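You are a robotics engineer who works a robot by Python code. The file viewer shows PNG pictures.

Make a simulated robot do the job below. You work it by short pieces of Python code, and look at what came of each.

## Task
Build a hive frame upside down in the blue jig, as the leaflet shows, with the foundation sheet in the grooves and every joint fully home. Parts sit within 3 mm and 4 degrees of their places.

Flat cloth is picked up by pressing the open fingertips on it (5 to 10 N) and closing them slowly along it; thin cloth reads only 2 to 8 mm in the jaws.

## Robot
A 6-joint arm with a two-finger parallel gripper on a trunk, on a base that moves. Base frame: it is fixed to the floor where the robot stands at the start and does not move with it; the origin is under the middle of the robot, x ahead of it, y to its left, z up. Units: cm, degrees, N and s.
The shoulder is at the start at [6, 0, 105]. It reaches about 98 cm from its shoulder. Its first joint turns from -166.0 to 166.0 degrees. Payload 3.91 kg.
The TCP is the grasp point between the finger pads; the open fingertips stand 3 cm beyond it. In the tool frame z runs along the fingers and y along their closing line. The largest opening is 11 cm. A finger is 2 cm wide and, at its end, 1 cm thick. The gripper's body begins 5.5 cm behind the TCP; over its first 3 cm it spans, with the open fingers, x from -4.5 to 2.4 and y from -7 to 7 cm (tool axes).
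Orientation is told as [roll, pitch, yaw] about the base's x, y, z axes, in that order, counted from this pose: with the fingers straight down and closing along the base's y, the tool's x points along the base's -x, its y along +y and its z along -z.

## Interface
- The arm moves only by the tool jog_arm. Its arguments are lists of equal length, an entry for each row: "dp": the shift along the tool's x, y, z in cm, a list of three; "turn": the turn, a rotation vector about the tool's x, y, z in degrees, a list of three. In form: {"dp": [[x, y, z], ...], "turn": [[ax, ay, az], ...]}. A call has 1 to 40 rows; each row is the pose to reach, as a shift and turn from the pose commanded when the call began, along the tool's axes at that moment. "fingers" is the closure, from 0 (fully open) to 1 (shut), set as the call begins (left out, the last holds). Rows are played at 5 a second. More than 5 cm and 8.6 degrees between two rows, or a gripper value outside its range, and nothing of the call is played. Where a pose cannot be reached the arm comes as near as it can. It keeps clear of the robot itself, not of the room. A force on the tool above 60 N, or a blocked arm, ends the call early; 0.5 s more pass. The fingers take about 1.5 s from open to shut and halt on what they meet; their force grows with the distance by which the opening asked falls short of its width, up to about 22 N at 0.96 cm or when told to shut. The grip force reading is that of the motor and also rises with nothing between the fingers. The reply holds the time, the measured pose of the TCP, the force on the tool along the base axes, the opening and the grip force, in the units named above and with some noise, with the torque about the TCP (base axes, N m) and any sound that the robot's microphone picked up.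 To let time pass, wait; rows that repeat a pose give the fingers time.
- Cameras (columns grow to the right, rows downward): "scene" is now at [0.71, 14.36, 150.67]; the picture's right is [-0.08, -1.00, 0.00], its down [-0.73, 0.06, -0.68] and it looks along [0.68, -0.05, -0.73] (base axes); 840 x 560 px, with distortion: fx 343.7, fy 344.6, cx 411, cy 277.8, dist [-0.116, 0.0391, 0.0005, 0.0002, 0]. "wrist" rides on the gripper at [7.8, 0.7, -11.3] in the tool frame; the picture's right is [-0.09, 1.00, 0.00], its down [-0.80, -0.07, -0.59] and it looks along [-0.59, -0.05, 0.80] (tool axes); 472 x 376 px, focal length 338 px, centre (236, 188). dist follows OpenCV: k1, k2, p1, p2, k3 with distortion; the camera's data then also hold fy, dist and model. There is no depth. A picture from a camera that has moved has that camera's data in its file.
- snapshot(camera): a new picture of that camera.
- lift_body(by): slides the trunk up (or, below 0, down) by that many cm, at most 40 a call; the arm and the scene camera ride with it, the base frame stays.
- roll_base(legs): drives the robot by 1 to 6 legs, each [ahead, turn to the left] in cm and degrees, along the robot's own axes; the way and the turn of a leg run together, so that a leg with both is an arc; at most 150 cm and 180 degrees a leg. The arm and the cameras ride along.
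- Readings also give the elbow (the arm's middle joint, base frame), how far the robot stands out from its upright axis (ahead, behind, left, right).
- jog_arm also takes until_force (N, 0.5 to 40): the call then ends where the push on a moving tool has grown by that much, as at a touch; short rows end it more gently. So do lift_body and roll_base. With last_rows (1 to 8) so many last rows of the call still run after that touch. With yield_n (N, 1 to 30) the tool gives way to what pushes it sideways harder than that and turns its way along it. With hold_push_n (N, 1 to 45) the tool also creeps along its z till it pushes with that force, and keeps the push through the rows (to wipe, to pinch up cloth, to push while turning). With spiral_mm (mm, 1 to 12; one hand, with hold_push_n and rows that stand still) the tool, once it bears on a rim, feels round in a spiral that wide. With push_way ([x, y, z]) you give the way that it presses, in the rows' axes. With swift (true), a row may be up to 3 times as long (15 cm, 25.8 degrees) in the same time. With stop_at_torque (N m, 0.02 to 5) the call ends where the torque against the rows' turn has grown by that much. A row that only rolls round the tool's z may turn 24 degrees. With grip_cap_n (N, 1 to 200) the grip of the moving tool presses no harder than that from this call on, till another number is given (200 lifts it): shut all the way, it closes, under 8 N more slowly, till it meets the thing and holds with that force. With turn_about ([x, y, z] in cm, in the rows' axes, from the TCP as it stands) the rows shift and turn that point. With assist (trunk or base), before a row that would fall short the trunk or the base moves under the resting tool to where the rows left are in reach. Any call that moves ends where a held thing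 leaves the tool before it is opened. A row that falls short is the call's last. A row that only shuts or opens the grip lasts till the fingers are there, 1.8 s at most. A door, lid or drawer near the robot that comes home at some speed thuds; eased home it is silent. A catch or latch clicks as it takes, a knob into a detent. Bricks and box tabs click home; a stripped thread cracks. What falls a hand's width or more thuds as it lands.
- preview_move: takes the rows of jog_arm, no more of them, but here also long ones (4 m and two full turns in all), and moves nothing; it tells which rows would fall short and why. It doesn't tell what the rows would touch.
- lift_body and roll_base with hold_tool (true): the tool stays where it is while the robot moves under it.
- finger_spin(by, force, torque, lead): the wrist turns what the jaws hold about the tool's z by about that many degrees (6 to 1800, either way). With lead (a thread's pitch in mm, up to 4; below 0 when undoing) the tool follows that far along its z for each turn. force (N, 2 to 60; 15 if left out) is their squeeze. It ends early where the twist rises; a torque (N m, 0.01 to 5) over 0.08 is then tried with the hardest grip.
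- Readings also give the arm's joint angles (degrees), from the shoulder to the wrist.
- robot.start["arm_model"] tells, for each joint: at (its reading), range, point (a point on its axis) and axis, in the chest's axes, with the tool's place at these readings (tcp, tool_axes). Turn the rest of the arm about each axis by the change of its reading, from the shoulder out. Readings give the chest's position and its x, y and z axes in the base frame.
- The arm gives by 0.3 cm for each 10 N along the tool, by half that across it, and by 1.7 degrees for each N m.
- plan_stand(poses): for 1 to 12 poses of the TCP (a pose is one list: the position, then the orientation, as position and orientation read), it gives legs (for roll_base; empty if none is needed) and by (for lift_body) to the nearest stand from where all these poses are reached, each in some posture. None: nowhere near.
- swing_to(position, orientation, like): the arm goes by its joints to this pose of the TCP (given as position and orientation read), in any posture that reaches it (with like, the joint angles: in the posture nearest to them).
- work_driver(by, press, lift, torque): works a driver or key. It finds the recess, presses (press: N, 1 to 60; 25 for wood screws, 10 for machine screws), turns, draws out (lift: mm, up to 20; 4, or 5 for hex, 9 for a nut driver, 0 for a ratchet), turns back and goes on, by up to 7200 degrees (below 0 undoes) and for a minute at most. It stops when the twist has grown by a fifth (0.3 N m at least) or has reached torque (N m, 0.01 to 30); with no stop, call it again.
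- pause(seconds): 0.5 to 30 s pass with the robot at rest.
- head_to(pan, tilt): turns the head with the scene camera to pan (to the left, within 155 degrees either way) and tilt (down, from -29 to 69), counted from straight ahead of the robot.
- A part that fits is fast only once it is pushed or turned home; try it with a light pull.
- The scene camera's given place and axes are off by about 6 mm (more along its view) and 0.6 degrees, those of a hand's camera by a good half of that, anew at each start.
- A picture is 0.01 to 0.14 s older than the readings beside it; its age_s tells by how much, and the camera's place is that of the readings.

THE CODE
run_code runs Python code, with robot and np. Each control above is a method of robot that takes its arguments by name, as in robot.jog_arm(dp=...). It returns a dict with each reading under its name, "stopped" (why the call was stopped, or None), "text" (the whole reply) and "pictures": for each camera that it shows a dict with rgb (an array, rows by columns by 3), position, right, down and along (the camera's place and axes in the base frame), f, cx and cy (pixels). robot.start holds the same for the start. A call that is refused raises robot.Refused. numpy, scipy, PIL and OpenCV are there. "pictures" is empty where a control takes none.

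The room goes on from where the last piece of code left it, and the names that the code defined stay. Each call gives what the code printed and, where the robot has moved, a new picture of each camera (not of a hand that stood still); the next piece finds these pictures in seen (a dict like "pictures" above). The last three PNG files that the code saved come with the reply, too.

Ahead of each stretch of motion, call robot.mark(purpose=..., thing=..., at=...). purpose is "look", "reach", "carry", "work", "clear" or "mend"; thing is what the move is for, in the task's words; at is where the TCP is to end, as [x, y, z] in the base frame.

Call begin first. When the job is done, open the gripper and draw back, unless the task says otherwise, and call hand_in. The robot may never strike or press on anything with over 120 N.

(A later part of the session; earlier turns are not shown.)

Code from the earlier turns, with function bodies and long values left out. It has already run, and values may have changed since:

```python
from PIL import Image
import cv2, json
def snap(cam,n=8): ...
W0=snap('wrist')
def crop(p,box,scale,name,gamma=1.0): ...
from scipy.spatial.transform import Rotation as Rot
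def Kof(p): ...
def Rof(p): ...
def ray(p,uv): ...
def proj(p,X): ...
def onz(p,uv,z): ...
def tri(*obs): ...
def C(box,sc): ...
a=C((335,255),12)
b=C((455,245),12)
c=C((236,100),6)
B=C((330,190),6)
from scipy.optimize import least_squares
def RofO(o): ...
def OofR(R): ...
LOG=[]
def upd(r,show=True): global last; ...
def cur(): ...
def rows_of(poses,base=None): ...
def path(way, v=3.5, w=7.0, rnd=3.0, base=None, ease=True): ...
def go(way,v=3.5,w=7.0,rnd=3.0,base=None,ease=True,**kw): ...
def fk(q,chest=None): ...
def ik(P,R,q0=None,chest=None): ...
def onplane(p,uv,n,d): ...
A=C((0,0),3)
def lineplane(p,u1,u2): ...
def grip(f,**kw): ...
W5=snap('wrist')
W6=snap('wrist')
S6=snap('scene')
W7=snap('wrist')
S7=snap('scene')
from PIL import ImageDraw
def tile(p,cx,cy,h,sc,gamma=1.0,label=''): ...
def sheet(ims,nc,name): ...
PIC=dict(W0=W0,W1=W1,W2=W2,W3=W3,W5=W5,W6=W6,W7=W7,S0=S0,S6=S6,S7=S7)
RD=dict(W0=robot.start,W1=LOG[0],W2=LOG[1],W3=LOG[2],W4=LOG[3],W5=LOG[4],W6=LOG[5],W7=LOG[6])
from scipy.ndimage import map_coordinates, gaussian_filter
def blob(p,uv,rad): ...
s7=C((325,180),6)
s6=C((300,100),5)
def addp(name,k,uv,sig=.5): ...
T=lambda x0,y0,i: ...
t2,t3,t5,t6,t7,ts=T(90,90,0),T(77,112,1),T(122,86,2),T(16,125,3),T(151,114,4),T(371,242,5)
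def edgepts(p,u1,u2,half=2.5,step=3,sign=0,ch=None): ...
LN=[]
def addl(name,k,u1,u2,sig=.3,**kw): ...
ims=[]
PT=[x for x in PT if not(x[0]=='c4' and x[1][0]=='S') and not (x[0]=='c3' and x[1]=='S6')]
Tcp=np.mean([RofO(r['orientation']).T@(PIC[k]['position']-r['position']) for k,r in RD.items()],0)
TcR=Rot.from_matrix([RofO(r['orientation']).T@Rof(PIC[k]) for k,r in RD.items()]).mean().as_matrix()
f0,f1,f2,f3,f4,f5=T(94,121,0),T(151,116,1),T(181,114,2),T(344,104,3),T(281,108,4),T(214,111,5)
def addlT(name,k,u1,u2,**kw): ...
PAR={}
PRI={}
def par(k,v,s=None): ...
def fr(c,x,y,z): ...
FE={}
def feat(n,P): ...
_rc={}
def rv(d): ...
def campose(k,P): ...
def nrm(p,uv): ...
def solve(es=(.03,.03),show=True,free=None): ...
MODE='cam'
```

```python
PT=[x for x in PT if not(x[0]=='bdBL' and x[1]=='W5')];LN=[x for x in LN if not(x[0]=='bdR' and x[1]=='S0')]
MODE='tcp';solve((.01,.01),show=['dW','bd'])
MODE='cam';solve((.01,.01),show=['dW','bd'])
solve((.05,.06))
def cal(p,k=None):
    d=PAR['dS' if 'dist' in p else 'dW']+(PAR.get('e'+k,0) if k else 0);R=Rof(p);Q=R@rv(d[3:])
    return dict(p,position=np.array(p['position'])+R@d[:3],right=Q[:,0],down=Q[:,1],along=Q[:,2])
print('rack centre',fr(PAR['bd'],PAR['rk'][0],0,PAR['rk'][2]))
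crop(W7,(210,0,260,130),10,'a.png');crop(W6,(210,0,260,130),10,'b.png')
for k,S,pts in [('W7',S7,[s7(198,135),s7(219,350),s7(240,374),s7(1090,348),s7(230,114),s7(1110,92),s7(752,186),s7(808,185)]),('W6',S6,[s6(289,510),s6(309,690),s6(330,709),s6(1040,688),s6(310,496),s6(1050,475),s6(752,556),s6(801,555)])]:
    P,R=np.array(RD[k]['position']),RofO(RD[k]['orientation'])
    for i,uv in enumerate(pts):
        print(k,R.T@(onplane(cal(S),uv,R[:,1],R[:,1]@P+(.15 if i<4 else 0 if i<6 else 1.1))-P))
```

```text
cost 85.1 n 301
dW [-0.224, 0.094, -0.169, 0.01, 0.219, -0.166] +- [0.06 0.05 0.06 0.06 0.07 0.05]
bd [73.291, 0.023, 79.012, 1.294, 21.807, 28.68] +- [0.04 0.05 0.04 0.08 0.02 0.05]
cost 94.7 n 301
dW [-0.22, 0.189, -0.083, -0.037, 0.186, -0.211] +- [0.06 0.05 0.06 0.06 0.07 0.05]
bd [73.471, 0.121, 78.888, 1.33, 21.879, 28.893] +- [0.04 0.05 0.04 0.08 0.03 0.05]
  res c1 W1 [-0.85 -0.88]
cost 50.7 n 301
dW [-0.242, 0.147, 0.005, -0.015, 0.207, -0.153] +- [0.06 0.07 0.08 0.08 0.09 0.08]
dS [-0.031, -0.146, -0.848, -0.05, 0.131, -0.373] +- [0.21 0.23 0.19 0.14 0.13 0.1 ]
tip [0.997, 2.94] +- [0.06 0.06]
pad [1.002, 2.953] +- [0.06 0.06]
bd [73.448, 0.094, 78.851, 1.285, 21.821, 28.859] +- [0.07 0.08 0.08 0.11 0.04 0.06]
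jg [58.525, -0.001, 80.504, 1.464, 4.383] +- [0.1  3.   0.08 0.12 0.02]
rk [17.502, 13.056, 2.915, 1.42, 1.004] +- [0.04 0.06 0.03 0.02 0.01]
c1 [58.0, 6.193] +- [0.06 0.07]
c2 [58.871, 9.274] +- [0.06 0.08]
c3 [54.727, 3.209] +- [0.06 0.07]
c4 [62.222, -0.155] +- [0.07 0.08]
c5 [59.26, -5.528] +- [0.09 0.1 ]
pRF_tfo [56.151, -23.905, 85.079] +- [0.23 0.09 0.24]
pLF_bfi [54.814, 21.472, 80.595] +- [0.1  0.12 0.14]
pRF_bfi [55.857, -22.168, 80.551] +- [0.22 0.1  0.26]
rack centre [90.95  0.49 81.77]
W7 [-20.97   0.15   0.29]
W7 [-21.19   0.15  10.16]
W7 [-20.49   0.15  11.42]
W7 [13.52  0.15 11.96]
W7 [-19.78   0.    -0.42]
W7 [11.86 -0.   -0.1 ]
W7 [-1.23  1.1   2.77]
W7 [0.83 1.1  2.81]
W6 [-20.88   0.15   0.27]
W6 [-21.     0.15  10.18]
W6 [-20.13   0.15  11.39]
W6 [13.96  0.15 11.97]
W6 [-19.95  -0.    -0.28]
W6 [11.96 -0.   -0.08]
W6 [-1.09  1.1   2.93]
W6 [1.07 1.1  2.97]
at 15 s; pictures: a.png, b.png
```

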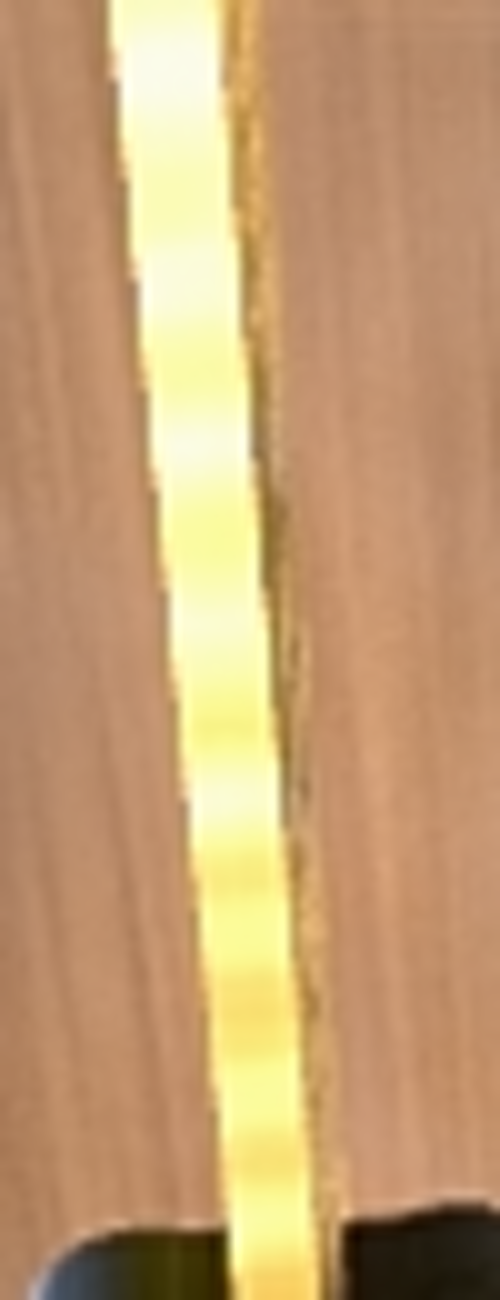

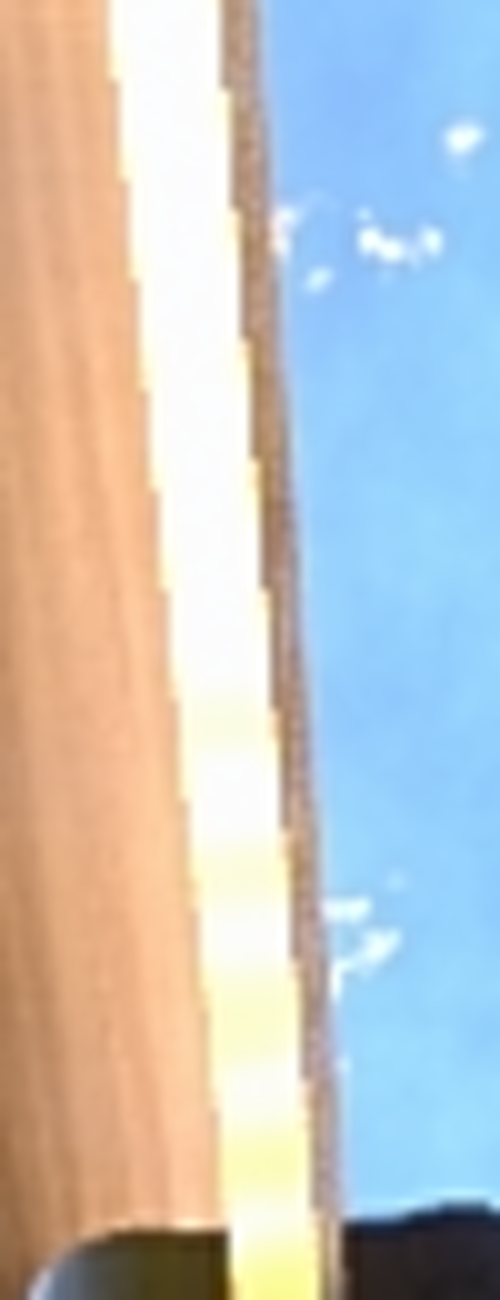

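```python
TC=cal(PIC['T'],'T');q_=C((210,0),10)
for nme,u1,u2,z in [('topL',q_(110,20),q_(225,1190),-.2),('topR',q_(221,20),q_(316,1190),-.2),('botR',q_(265,20),q_(339,1170),11.8)]:
    for W in (W6,W7):
        e=edgepts(W,u1,u2,half=1.5);print(nme,onz(TC,e[0],z).round(3).tolist(),onz(TC,e[1],z).round(3).tolist())
def shot(i,n=6):
    PIC['W%s'%i]=snap('wrist',n);PIC['S%s'%i]=snap('scene',n);RD['W%s'%i]=LOG[-1];return PIC['W%s'%i],PIC['S%s'%i]
tg=[90.9,4,107]
robot.mark(purpose='carry',thing='foundation sheet',at=tg)
r=go([([87,2.5,109.5],RofO([0,.5,91])),(tg,RofO([0,.75,91.3]))],v=3)
W8,S8=shot(8)
crop(W8,(180,60,300,150),11,'a.png');crop(S8,(345,160,520,290),8,'b.png',.8)
print(proj(cal(W8),[FE['rkL_'+k](PAR) for k in('tbr','tfr','tfl','tbl')]))
```

```text
topL [6.335, -0.16, -0.2] [2.617, -0.157, -0.2]
topL [6.335, -0.156, -0.2] [2.617, -0.159, -0.2]
topR [6.307, 0.162, -0.2] [2.589, 0.151, -0.2]
topR [6.308, 0.159, -0.2] [2.589, 0.146, -0.2]
botR [4.702, 0.129, 11.8] [-2.83, 0.096, 11.8]
botR [4.702, 0.141, 11.8] [-2.829, 0.039, 11.8]
t 16.2 pos [90.83, 4.01, 106.95] ori [-0.1, 0.5, 91.3] F [0.1, 0.2, -1.6] M [0.02, -0.02, 0.04] w 0.25 ff 21.7 stop None {}
[[232.48 116.3 ]
 [256.86 114.42]
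 [257.66 130.13]
 [233.98 131.9 ]]
at 16 s; pictures: scene, wrist, a.png, b.png
```

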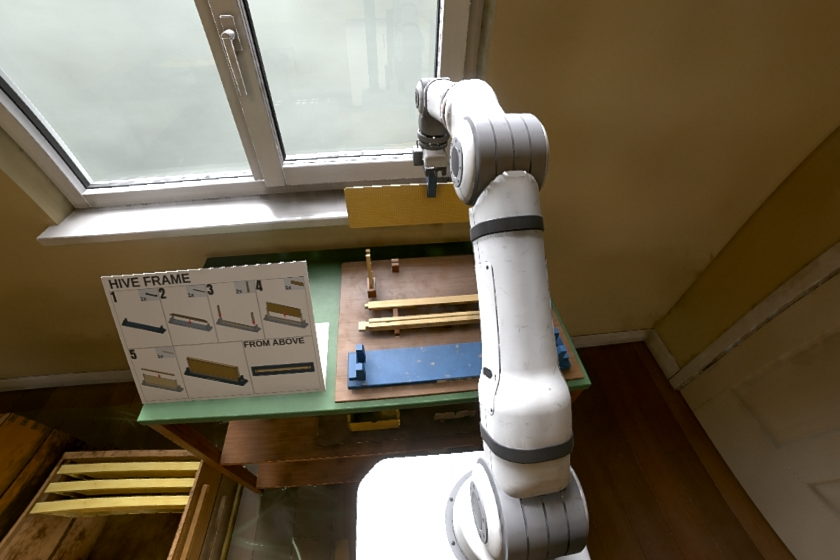

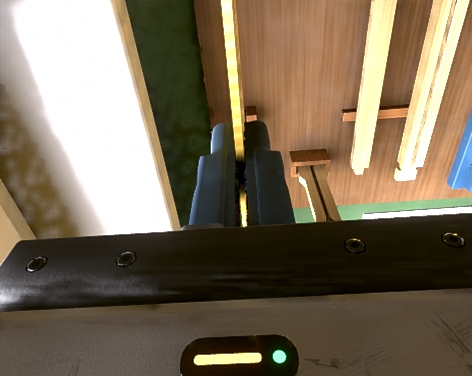

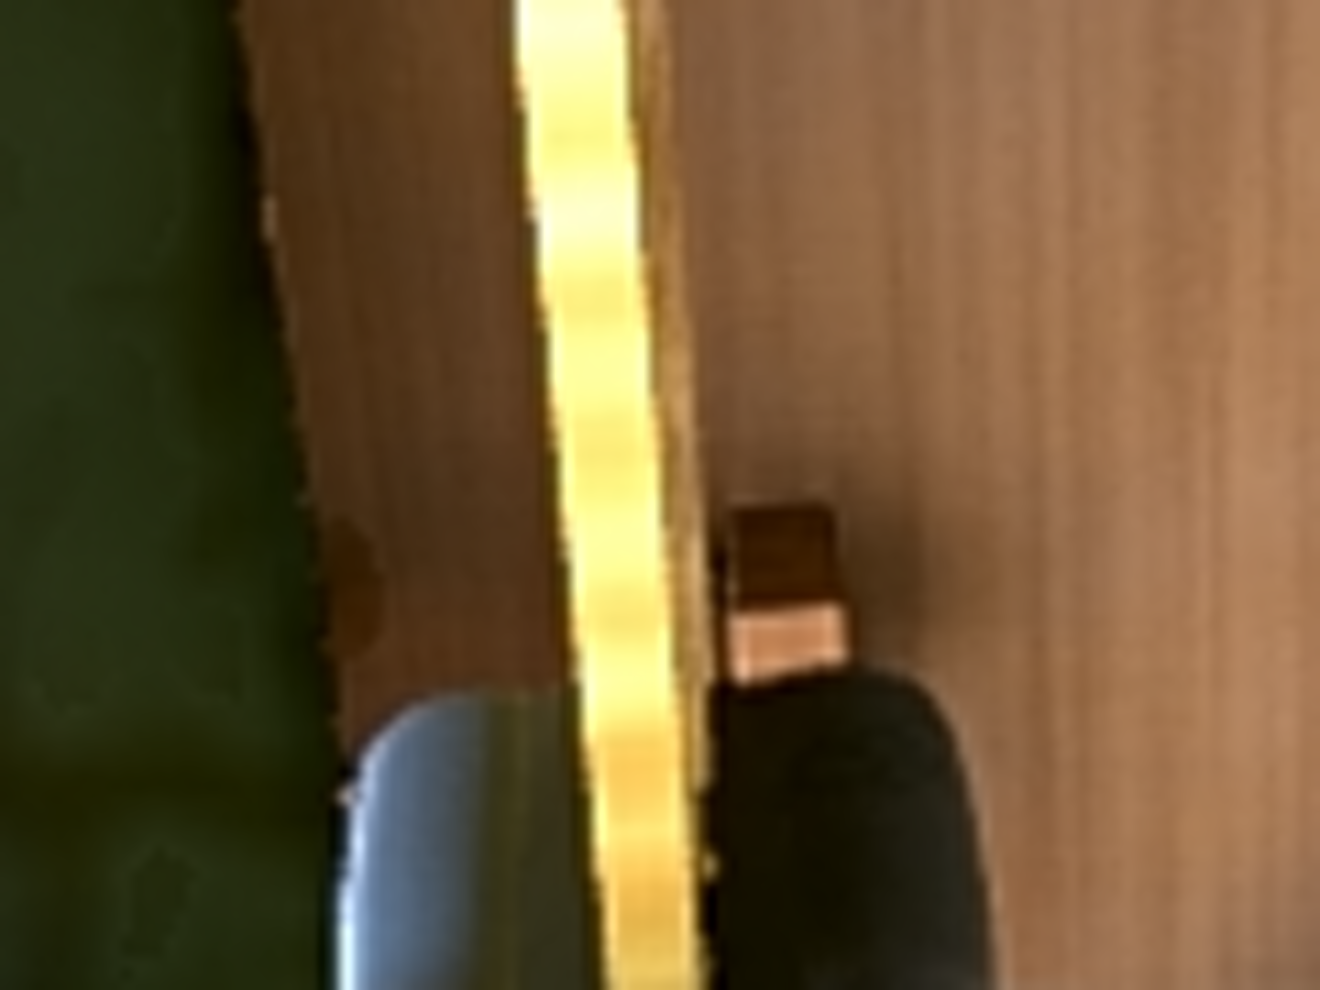

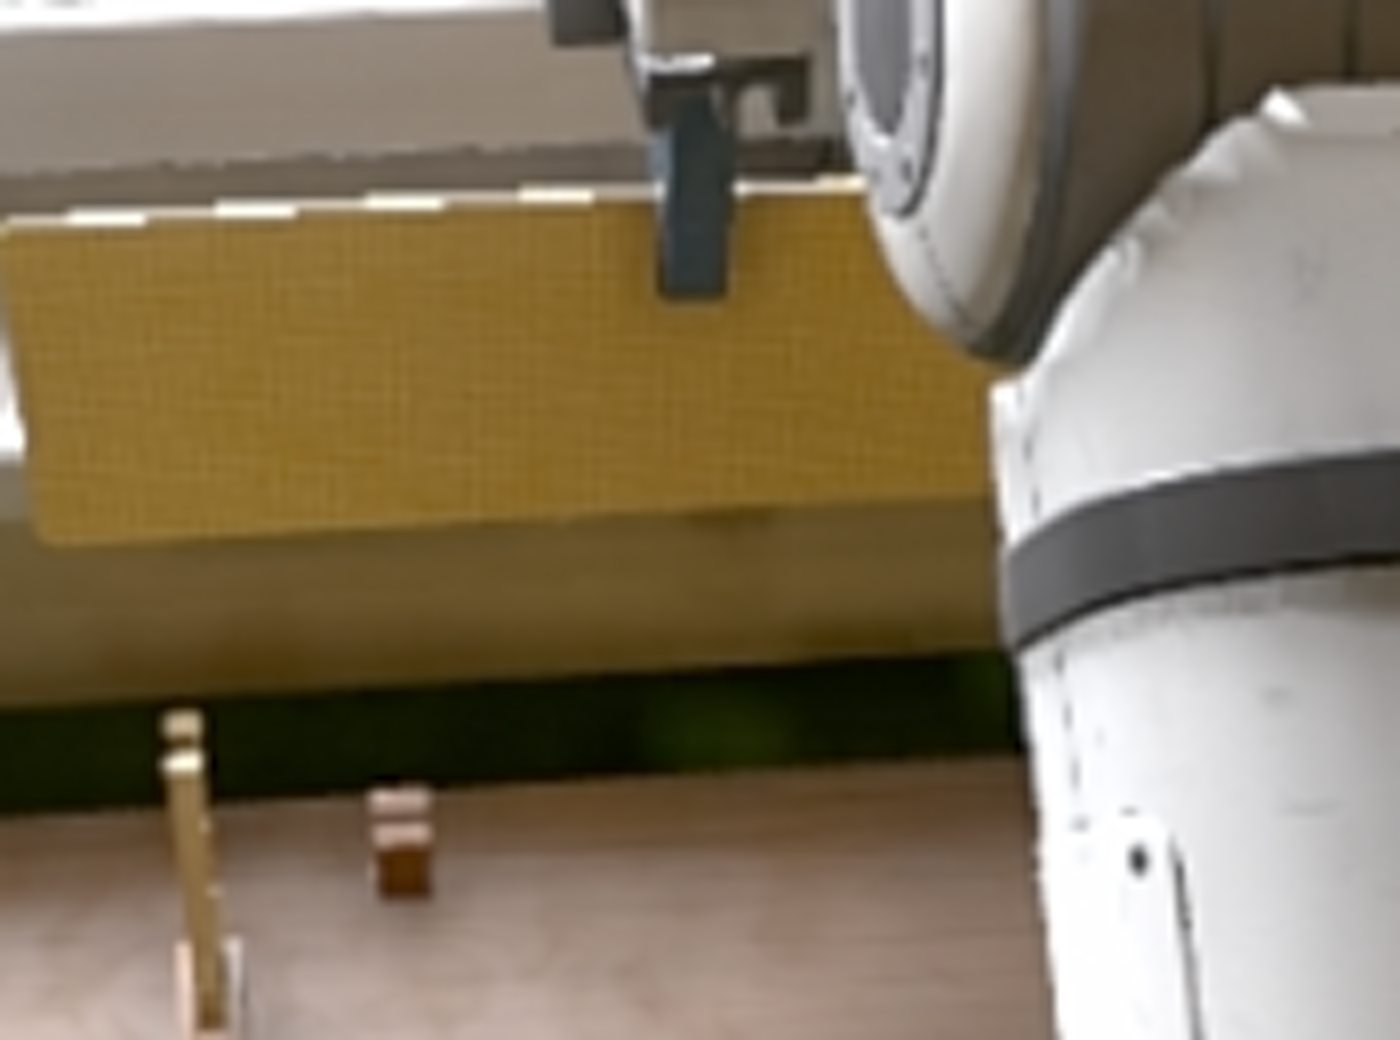

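```python
g=C((180,60),11)
addp('rkL_tfr','W8',g(846,600));addp('rkL_bfr','W8',g(836,502))
def autol(name,k,t0,t1,**kw):
    a_,b_=np.array(feat(name,PAR));uv=proj(cal(PIC[k],k),[a_+(b_-a_)*t0,a_+(b_-a_)*t1]);addl(name,k,uv[0],uv[1],**kw);return uv
addl('bdB','W8',(194,2),g(335,700))
par('rkR',[17.5,-13])
for nme,(sx,sy,sz) in dict(tbr=(1,-1,1),tfr=(-1,-1,1),tfl=(-1,1,1),tbl=(1,1,1),bfr=(-1,-1,0),bfl=(-1,1,0)).items():
    FE['rkR_'+nme]=lambda P,sx=sx,sy=sy,sz=sz:fr(P['bd'],P['rkR'][0]+sx*P['rk'][3],P['rkR'][1]+sy*P['rk'][4],sz*P['rk'][2])
solve((.05,.06),show=['dW','bd','rk'])
def toolcam(p,k=None):
    t=cal(PIC['T'],'T');q=cal(p,k);R=Rof(q)@Rof(t).T;return q['position']-R@t['position'],R
for k in('W6','W7','W8'):
    P,R=toolcam(PIC[k]);P2,R2=toolcam(PIC[k],k);print(k,P,OofR(R),P2,OofR(R2),RD[k]['position'],RD[k]['orientation'])
def overlay(p,box,sc,segs,name=None,gamma=.8,col='red'):
    a=p['rgbf'][box[1]:box[3],box[0]:box[2]].astype(np.float32);a=cv2.resize(a,None,fx=sc,fy=sc,interpolation=cv2.INTER_CUBIC)
    im=Image.fromarray(((np.clip(a,0,255)/255)**gamma*255).astype(np.uint8));d=ImageDraw.Draw(im)
    for s_ in segs:
        s_=np.array(s_);pts=s_[0]+np.linspace(0,1,12)[:,None]*(s_[1]-s_[0]);pts=pts[(pts-p['position'])@p['along']>2]
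        if len(pts)>1: d.line([tuple(x) for x in (proj(p,pts)+.5-box[:2])*sc],fill=col)
    if name: im.save(name)
    return im
def box(c,xs,ys,zs):
    o=[]
    for y in ys:
        for z in zs:o.append([fr(c,xs[0],y,z),fr(c,xs[1],y,z)])
    for x in xs:
        for z in zs:o.append([fr(c,x,ys[0],z),fr(c,x,ys[1],z)])
        for y in ys:o.append([fr(c,x,y,zs[0]),fr(c,x,y,zs[1])])
    return o
rk=PAR['rk'];sg=[]
for y in(rk[1],-rk[1]):
    for s_ in(-1,1): sg+=box(PAR['bd'],(rk[0]+s_*.22,rk[0]+s_*1.42),(y-1,y+1),(0,rk[2]))
sheet([overlay(cal(S7,'S7'),(383,252,407,276),28,sg),overlay(cal(S7,'S7'),(470,248,494,272),28,sg)],2,'a.png')
print('rack',fr(PAR['bd'],rk[0],0,rk[2]))
for k in (None,'W8'): print(onz(cal(W8,k),g(728,615),PAR['bd'][2]+rk[2]),onz(cal(W8,k),g(846,605),PAR['bd'][2]+rk[2]),fr(PAR['bd'],rk[0],12,rk[2]))
n1,d1=lineplane(cal(W5,'W5'),A(0,210),A(275,708));print('sill',onplane(cal(W8),(113,2),n1,d1))
```

```text
code21:72: RuntimeWarning: invalid value encountered in sqrt
  PAR.update(un(s.x));sd=np.sqrt(np.diag(np.linalg.pinv(s.jac.T@s.jac)))
cost 55.0 n 313
dW [-0.229, 0.151, 0.002, -0.012, 0.183, -0.152] +- [0.06 0.07 0.08 0.08 0.09 0.08]
bd [73.509, 0.117, 78.811, 1.293, 21.865, 28.885] +- [0.06 0.08 0.07 0.1  0.04 0.06]
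rk [17.502, 13.05, 2.934, 1.428, 1.006] +- [0.04 0.06 0.03 0.02 0.01]
W6 [ 61.85   0.14 110.01] [ 0.03  0.05 89.99] [ 61.92   0.11 110.05] [-0.06  0.03 90.04] [61.89, 0.16, 110.05] [0.0, 0.1, 90.0]
W7 [ 80.9    0.09 109.96] [-0.07 -0.02 89.98] [ 80.88   0.07 109.97] [-0.03  0.   90.01] [80.89, 0.05, 109.92] [0.1, 0.1, 90.0]
W8 [ 90.86   4.02 107.01] [-0.13  0.65 91.33] [ 90.82   4.03 107.  ] [-0.09  0.65 91.32] [90.83, 4.01, 106.95] [-0.1, 0.5, 91.3]
rack [91.01  0.51 81.74]
[90.56 12.56 81.74] [89.31 12.52 81.74] [90.74 12.51 81.74]
[90.51 12.56 81.74] [89.26 12.52 81.74] [90.74 12.51 81.74]
sill [98.81 -1.09 93.73]
at 16 s; pictures: a.png
```

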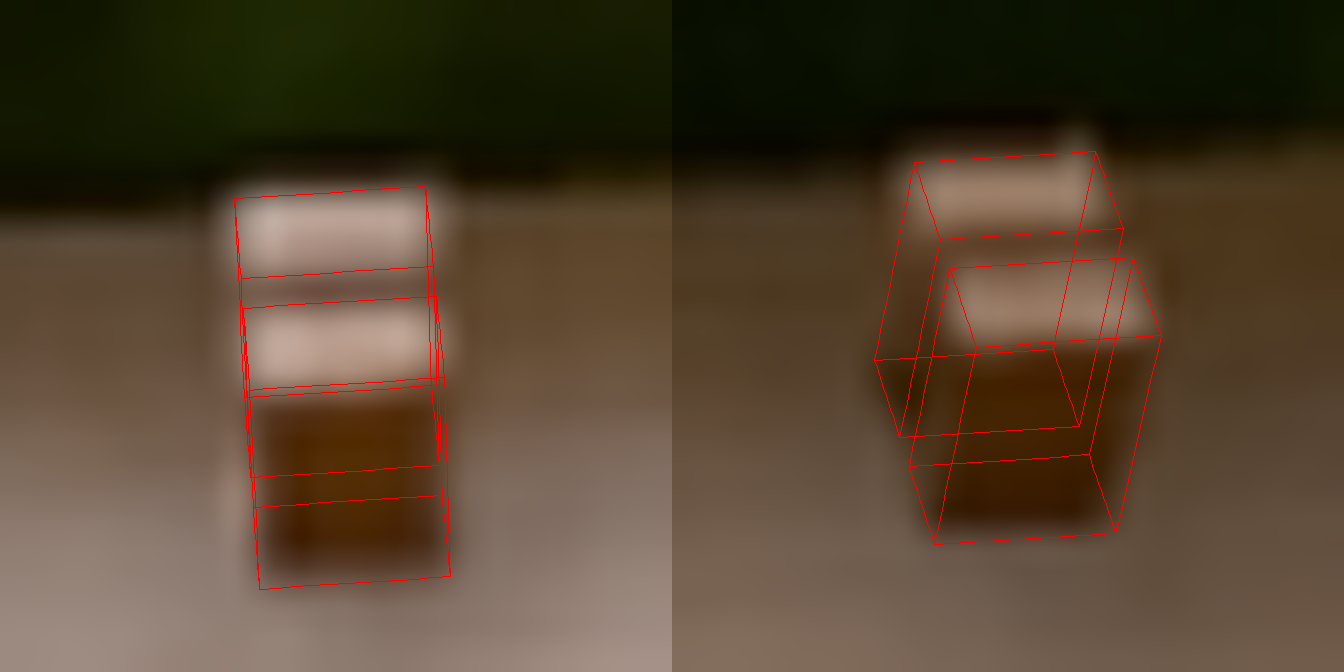

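```python
def est():
    # tool pose: mean of the reading and of the calibrated hand camera's pose
    p=robot.snapshot(camera='wrist')['pictures']['wrist'];P1,R1=toolcam(p);P2,R2=cur()
    return .6*P1+.4*P2,Rot.from_matrix([R1,R2]).mean([.7,.3]).as_matrix()
def pe(tip=None):
    P,R=est();print('est',P,OofR(R),'' if tip is None else P+R@np.array(tip))
Rk=RofO([0,.75,91.3])
robot.mark(purpose='carry',thing='foundation sheet',at=[91,0.5,90.6])
r=go([([91,1.2,100],Rk),([91.0,0.5,94.1],Rk)],v=2.5,base=est());pe([0,-.03,11.75])
W9,S9=shot(9)
e=edgepts(W9,*proj(cal(W9),[fr(PAR['bd'],PAR['bd'][4],y,0) for y in(-2.5,14)]));print([onz(cal(W9),u,PAR['bd'][2]) for u in e[:2]],[fr(PAR['bd'],PAR['bd'][4],y,0) for y in(-2.5,14)])
e=LN[-1];print([(onz(cal(W8),u,PAR['bd'][2]),fr(PAR['bd'],PAR['bd'][4],onz(cal(W8),u,PAR['bd'][2])[1]-.61,0)) for u in e[2:4]])
crop(S9,(345,190,520,290),8,'b.png',.8)
```

```text
t 18.1 pos [90.93, 0.47, 94.21] ori [-0.2, 0.5, 91.3] F [-1.0, 0.3, -2.2] M [0.0, 0.0, -0.01] w 0.25 ff 22.5 stop None {}
est [90.97  0.53 94.18] [-0.17  0.59 91.28] [91.04  0.41 82.43]
[array([95.55, -1.88, 78.81]), array([95.18, 14.63, 78.81])] [array([95.43, -1.89, 78.81]), array([95.05, 14.61, 78.81])]
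[(array([95.46,  0.97, 78.81]), array([95.36,  0.97, 78.81])), (array([95.12, 14.63, 78.81]), array([95.05, 14.62, 78.81]))]
at 18 s; pictures: scene, wrist, b.png
```

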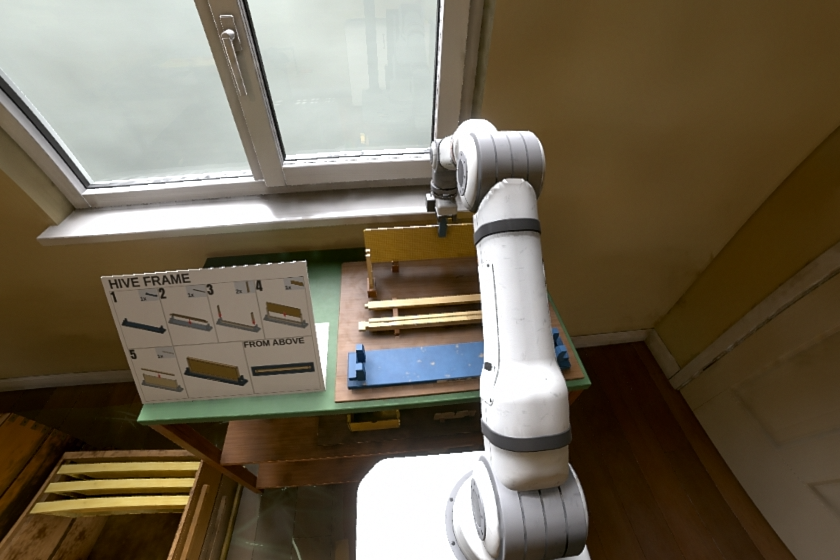

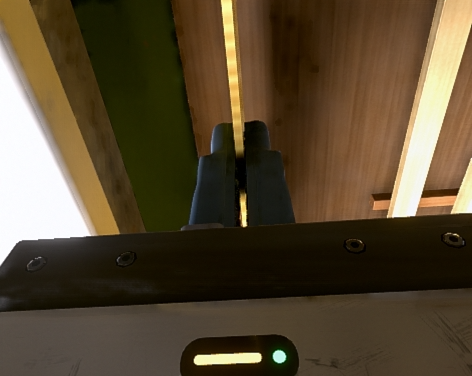

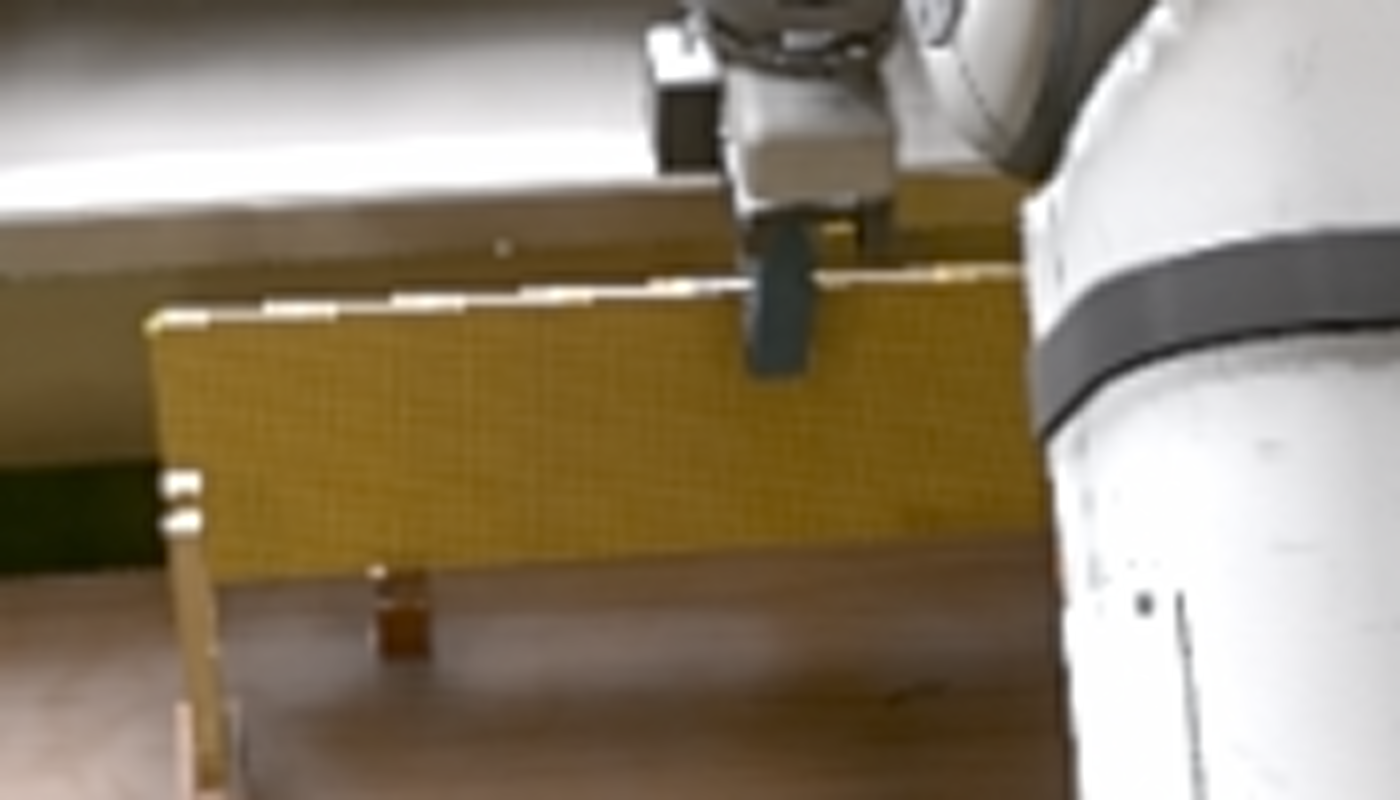

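```python
def rel(d,step=.3,rot=(0,0,0),**kw):
    # straight shift d and turn rot (base axes) in equal short rows
    P,R=est();d=np.array(d,float);n=int(min(40,max(1,np.ceil(np.linalg.norm(d)/step))))
    ps=[(P+d*i/n,rv(np.array(rot)*i/n)@R) for i in range(1,n+1)]
    return upd(robot.jog_arm(**rows_of(ps,(P,R)),**kw))
r=rel([0.02,0,-3.7],step=.25,until_force=2.5);pe([0,-.03,11.75]);print(r['text'][:300])
W10,S10=shot(10);crop(S10,(345,190,520,290),8,'b.png',.8)
```

```text
t 19.5 pos [91.02, 0.61, 93.68] ori [-0.2, 0.5, 91.3] F [0.3, 0.4, -1.2] M [0.0, 0.0, -0.01] w 0.25 ff 21.7 stop stopped in row 5: the force on the tool changed by as much as was asked; the commanded pose now lies on the row's line, as far along as the tool got {}
est [91.05  0.56 93.73] [-0.17  0.58 91.3 ] [91.12  0.44 81.98]
time_s: 19.5
position: [91.02, 0.61, 93.68]
orientation: [-0.2, 0.5, 91.3]
force: [0.3, 0.4, -1.2]
moment: [0.0, 0.0, -0.01]
width: 0.25
finger_force: 21.7
joint angles: [-0.7, 47.5, 0.0, 72.1, -0.7, 60.2, -90.3]
elbow: [56.99, 0.76, 129.2]
joints allow a turn about the tool's z of: [260.0, -80.0]
t
at 20 s; pictures: scene, wrist, b.png
```

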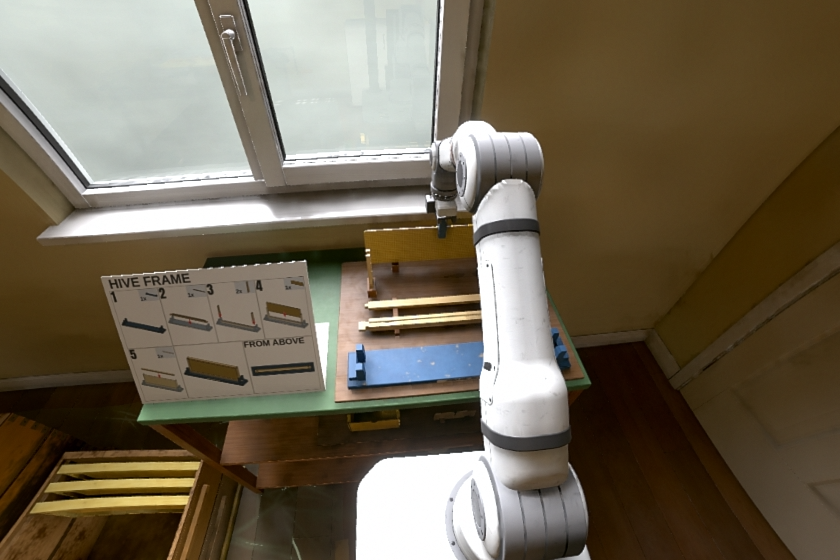

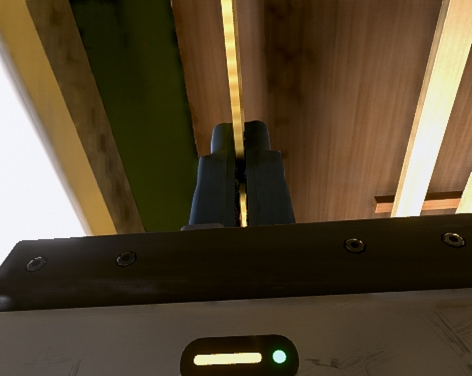

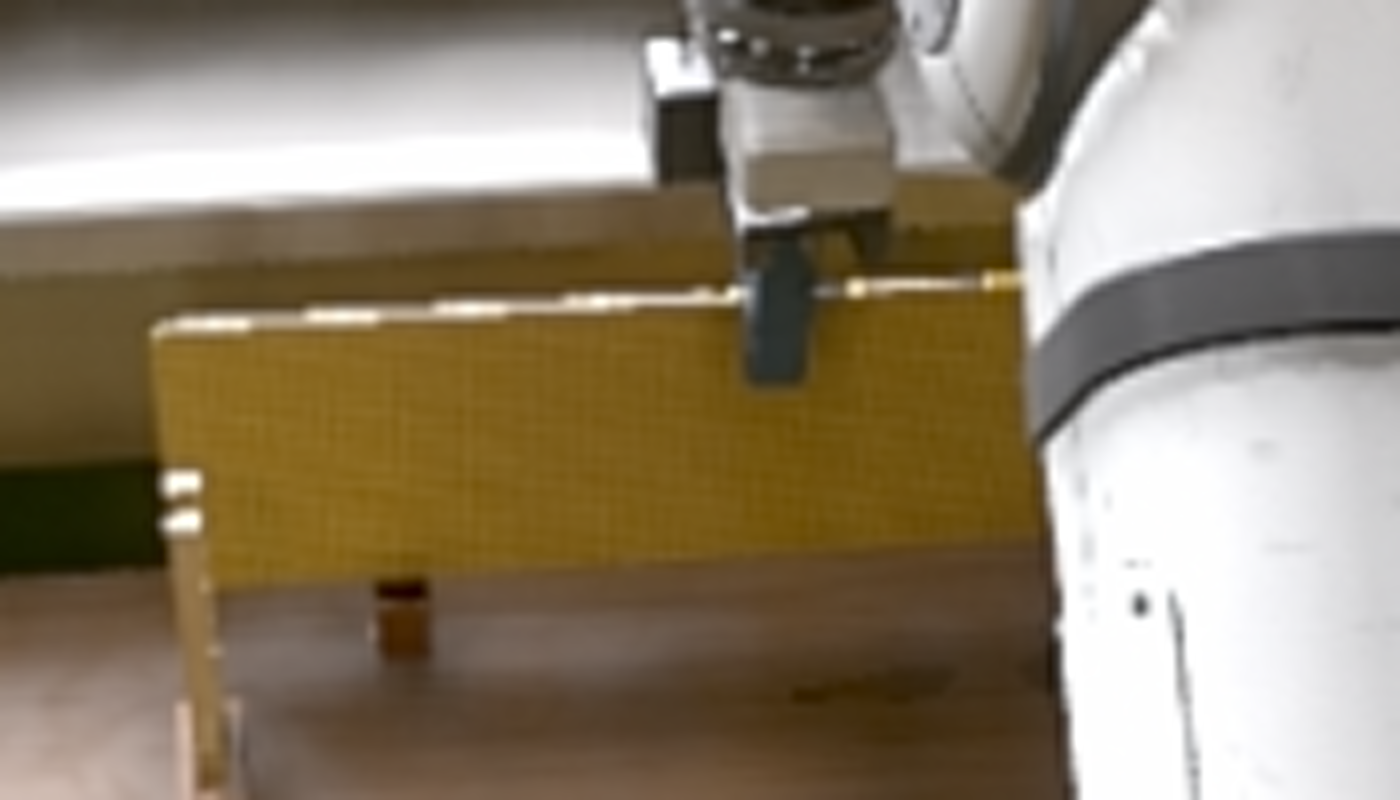

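```python
def rels(ds,rot=None,**kw):
    P,R=est();ps=[(P+np.array(d,float),R if rot is None else rv(rot)@R) for d in ds]
    return upd(robot.jog_arm(**rows_of(ps,(P,R)),**kw))
r=rels([[-.11,0,0]]+[[-.11,0,-z] for z in np.r_[.1,.25,.4,np.arange(.6,3.4,.25)]],until_force=2.5);pe([0,-.03,11.75])
W10,S10=shot(10);crop(S10,(345,190,520,290),8,'b.png',.8)
```

```text
t 21.0 pos [91.03, 0.43, 93.49] ori [-0.1, 0.4, 91.3] F [0.1, -0.2, -2.1] M [-0.01, -0.02, 0.02] w 0.25 ff 22.0 stop stopped in row 5: the force on the tool changed by as much as was asked; the commanded pose now lies on the row's line, as far along as the tool got {}
est [90.98  0.52 93.52] [-0.09  0.47 91.35] [91.03  0.42 81.77]
at 21 s; pictures: scene, wrist, b.png
```

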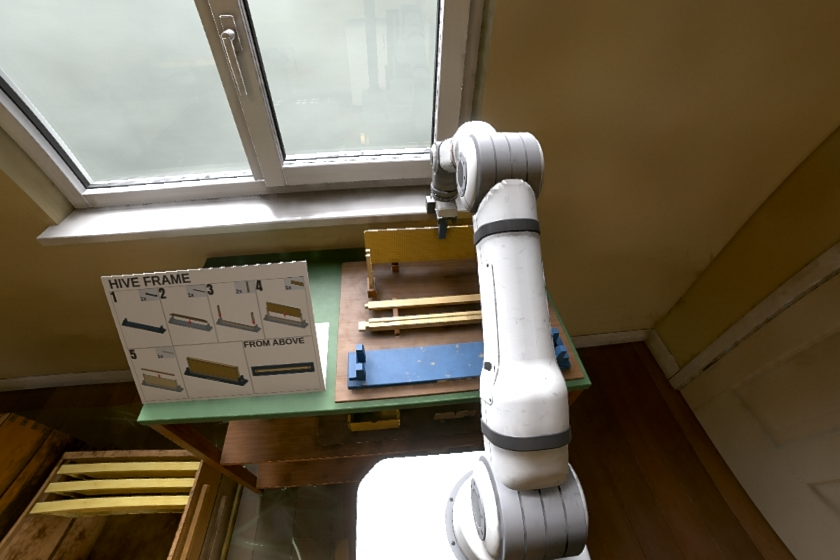

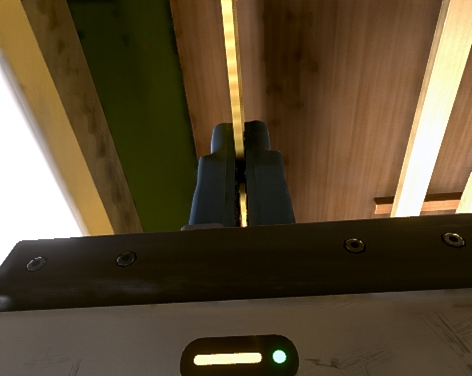

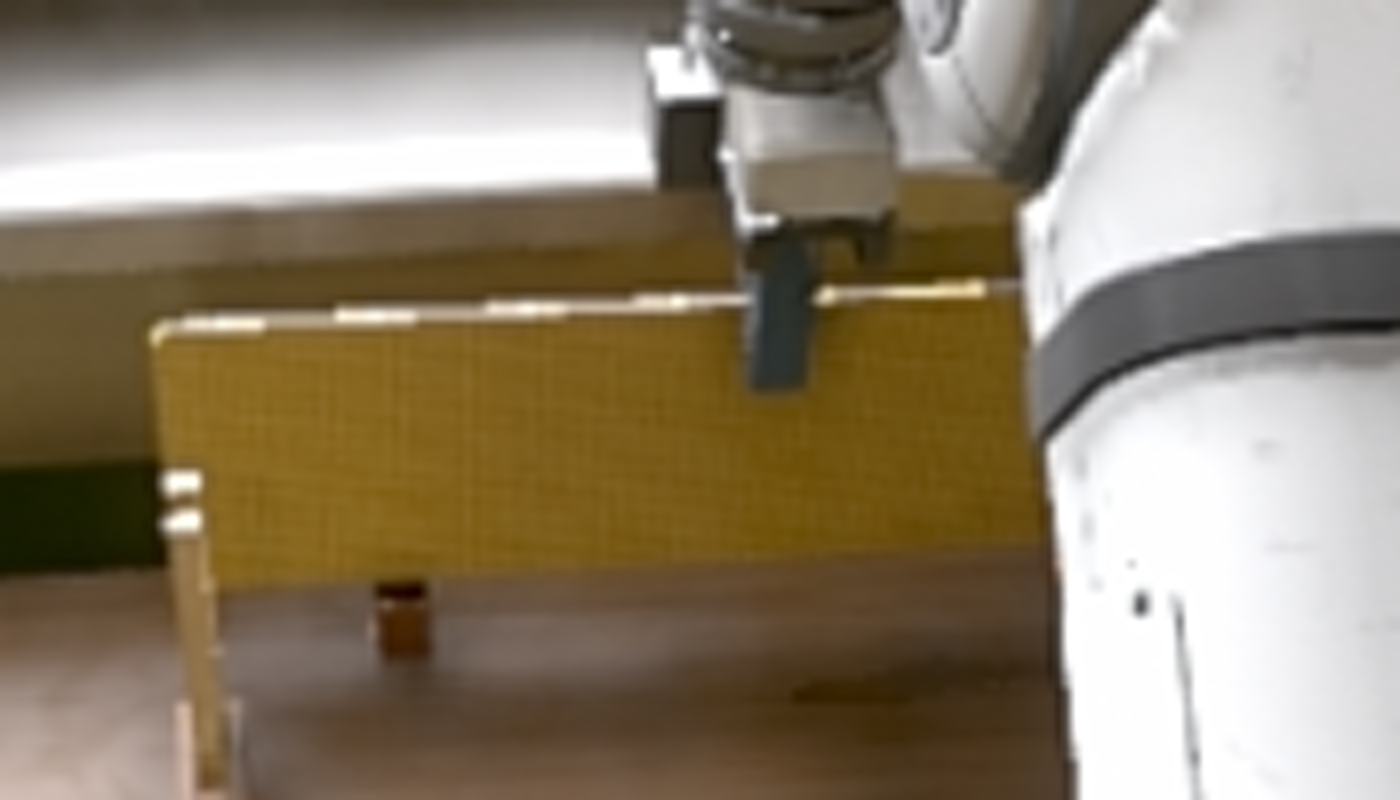

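```python
def sheetmeas(S,W,xr=9,verbose=True):
    P,R=toolcam(W);Sc=cal(S);out=[]
    for z,sg_ in((-.2,1),(11.7,0)):
        uv=proj(Sc,[P+R@np.array([x,.15,z+x*.013]) for x in(-19 if z<0 else -10,xr)])
        e=edgepts(S,uv[0],uv[1],half=2,ch=[0,0,-1] if z<0 else [-.5,-.5,1.5],step=2)
        X=[onplane(Sc,u,R[:,1],R[:,1]@P+.15) for u in e[:2]];t=[R.T@(x-P) for x in X]
        print(X[0],X[1],t[0],t[1],'slope in tool',round(np.degrees((t[1][2]-t[0][2])/(t[1][0]-t[0][0])),2),np.round(e[2:],2))
sheetmeas(S8,W8,8);sheetmeas(S9,W9);sheetmeas(S10,W10)
P,R=toolcam(W10)
sh=[[P+R@np.array([x,.12,11.75+x*.013]) for x in(-21,21)]]
sheet([overlay(cal(S_),(383,252,407,276),20,sg+sh,gamma=.6) for S_ in(S8,S9,S10)],3,'a.png')
sheet([overlay(cal(W_),(225,170,265,235),14,sg_,gamma=.6) for W_,sg_ in((W9,[]),(W10,[]),(W10,sg))],3,'b.png')
sheet([overlay(cal(W_),(210,0,260,130),9,[],gamma=.6) for W_ in(W8,W9,W10)],3,'c.png')
```

```text
[ 90.27  23.03 107.12] [ 90.9   -4.   107.07] [-19.01   0.15  -0.33] [8.02 0.15 0.02] slope in tool 0.75 [0.19 0.96]
[90.51 13.88 95.43] [90.93 -4.12 95.25] [-10.     0.15  11.47] [ 8.01  0.15 11.85] slope in tool 1.23 [0.63 1.  ]
[90.43 19.57 94.05] [91.05 -8.46 94.18] [-19.02   0.15  -0.1 ] [9.03 0.15 0.08] slope in tool 0.37 [0.12 0.98]
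[90.66 10.43 82.24] [91.08 -8.56 82.45] [-9.99  0.15 11.81] [ 9.    0.15 11.82] slope in tool 0.01 [0.12 0.75]
[90.34 19.58 93.72] [91.02 -8.47 93.44] [-19.     0.15  -0.35] [9.04 0.15 0.18] slope in tool 1.08 [0.11 0.98]
[90.58 10.47 81.82] [91.03 -8.55 81.64] [-10.     0.15  11.62] [ 9.03  0.15 11.97] slope in tool 1.05 [0.11 0.97]
at 21 s; pictures: a.png, b.png, c.png
```

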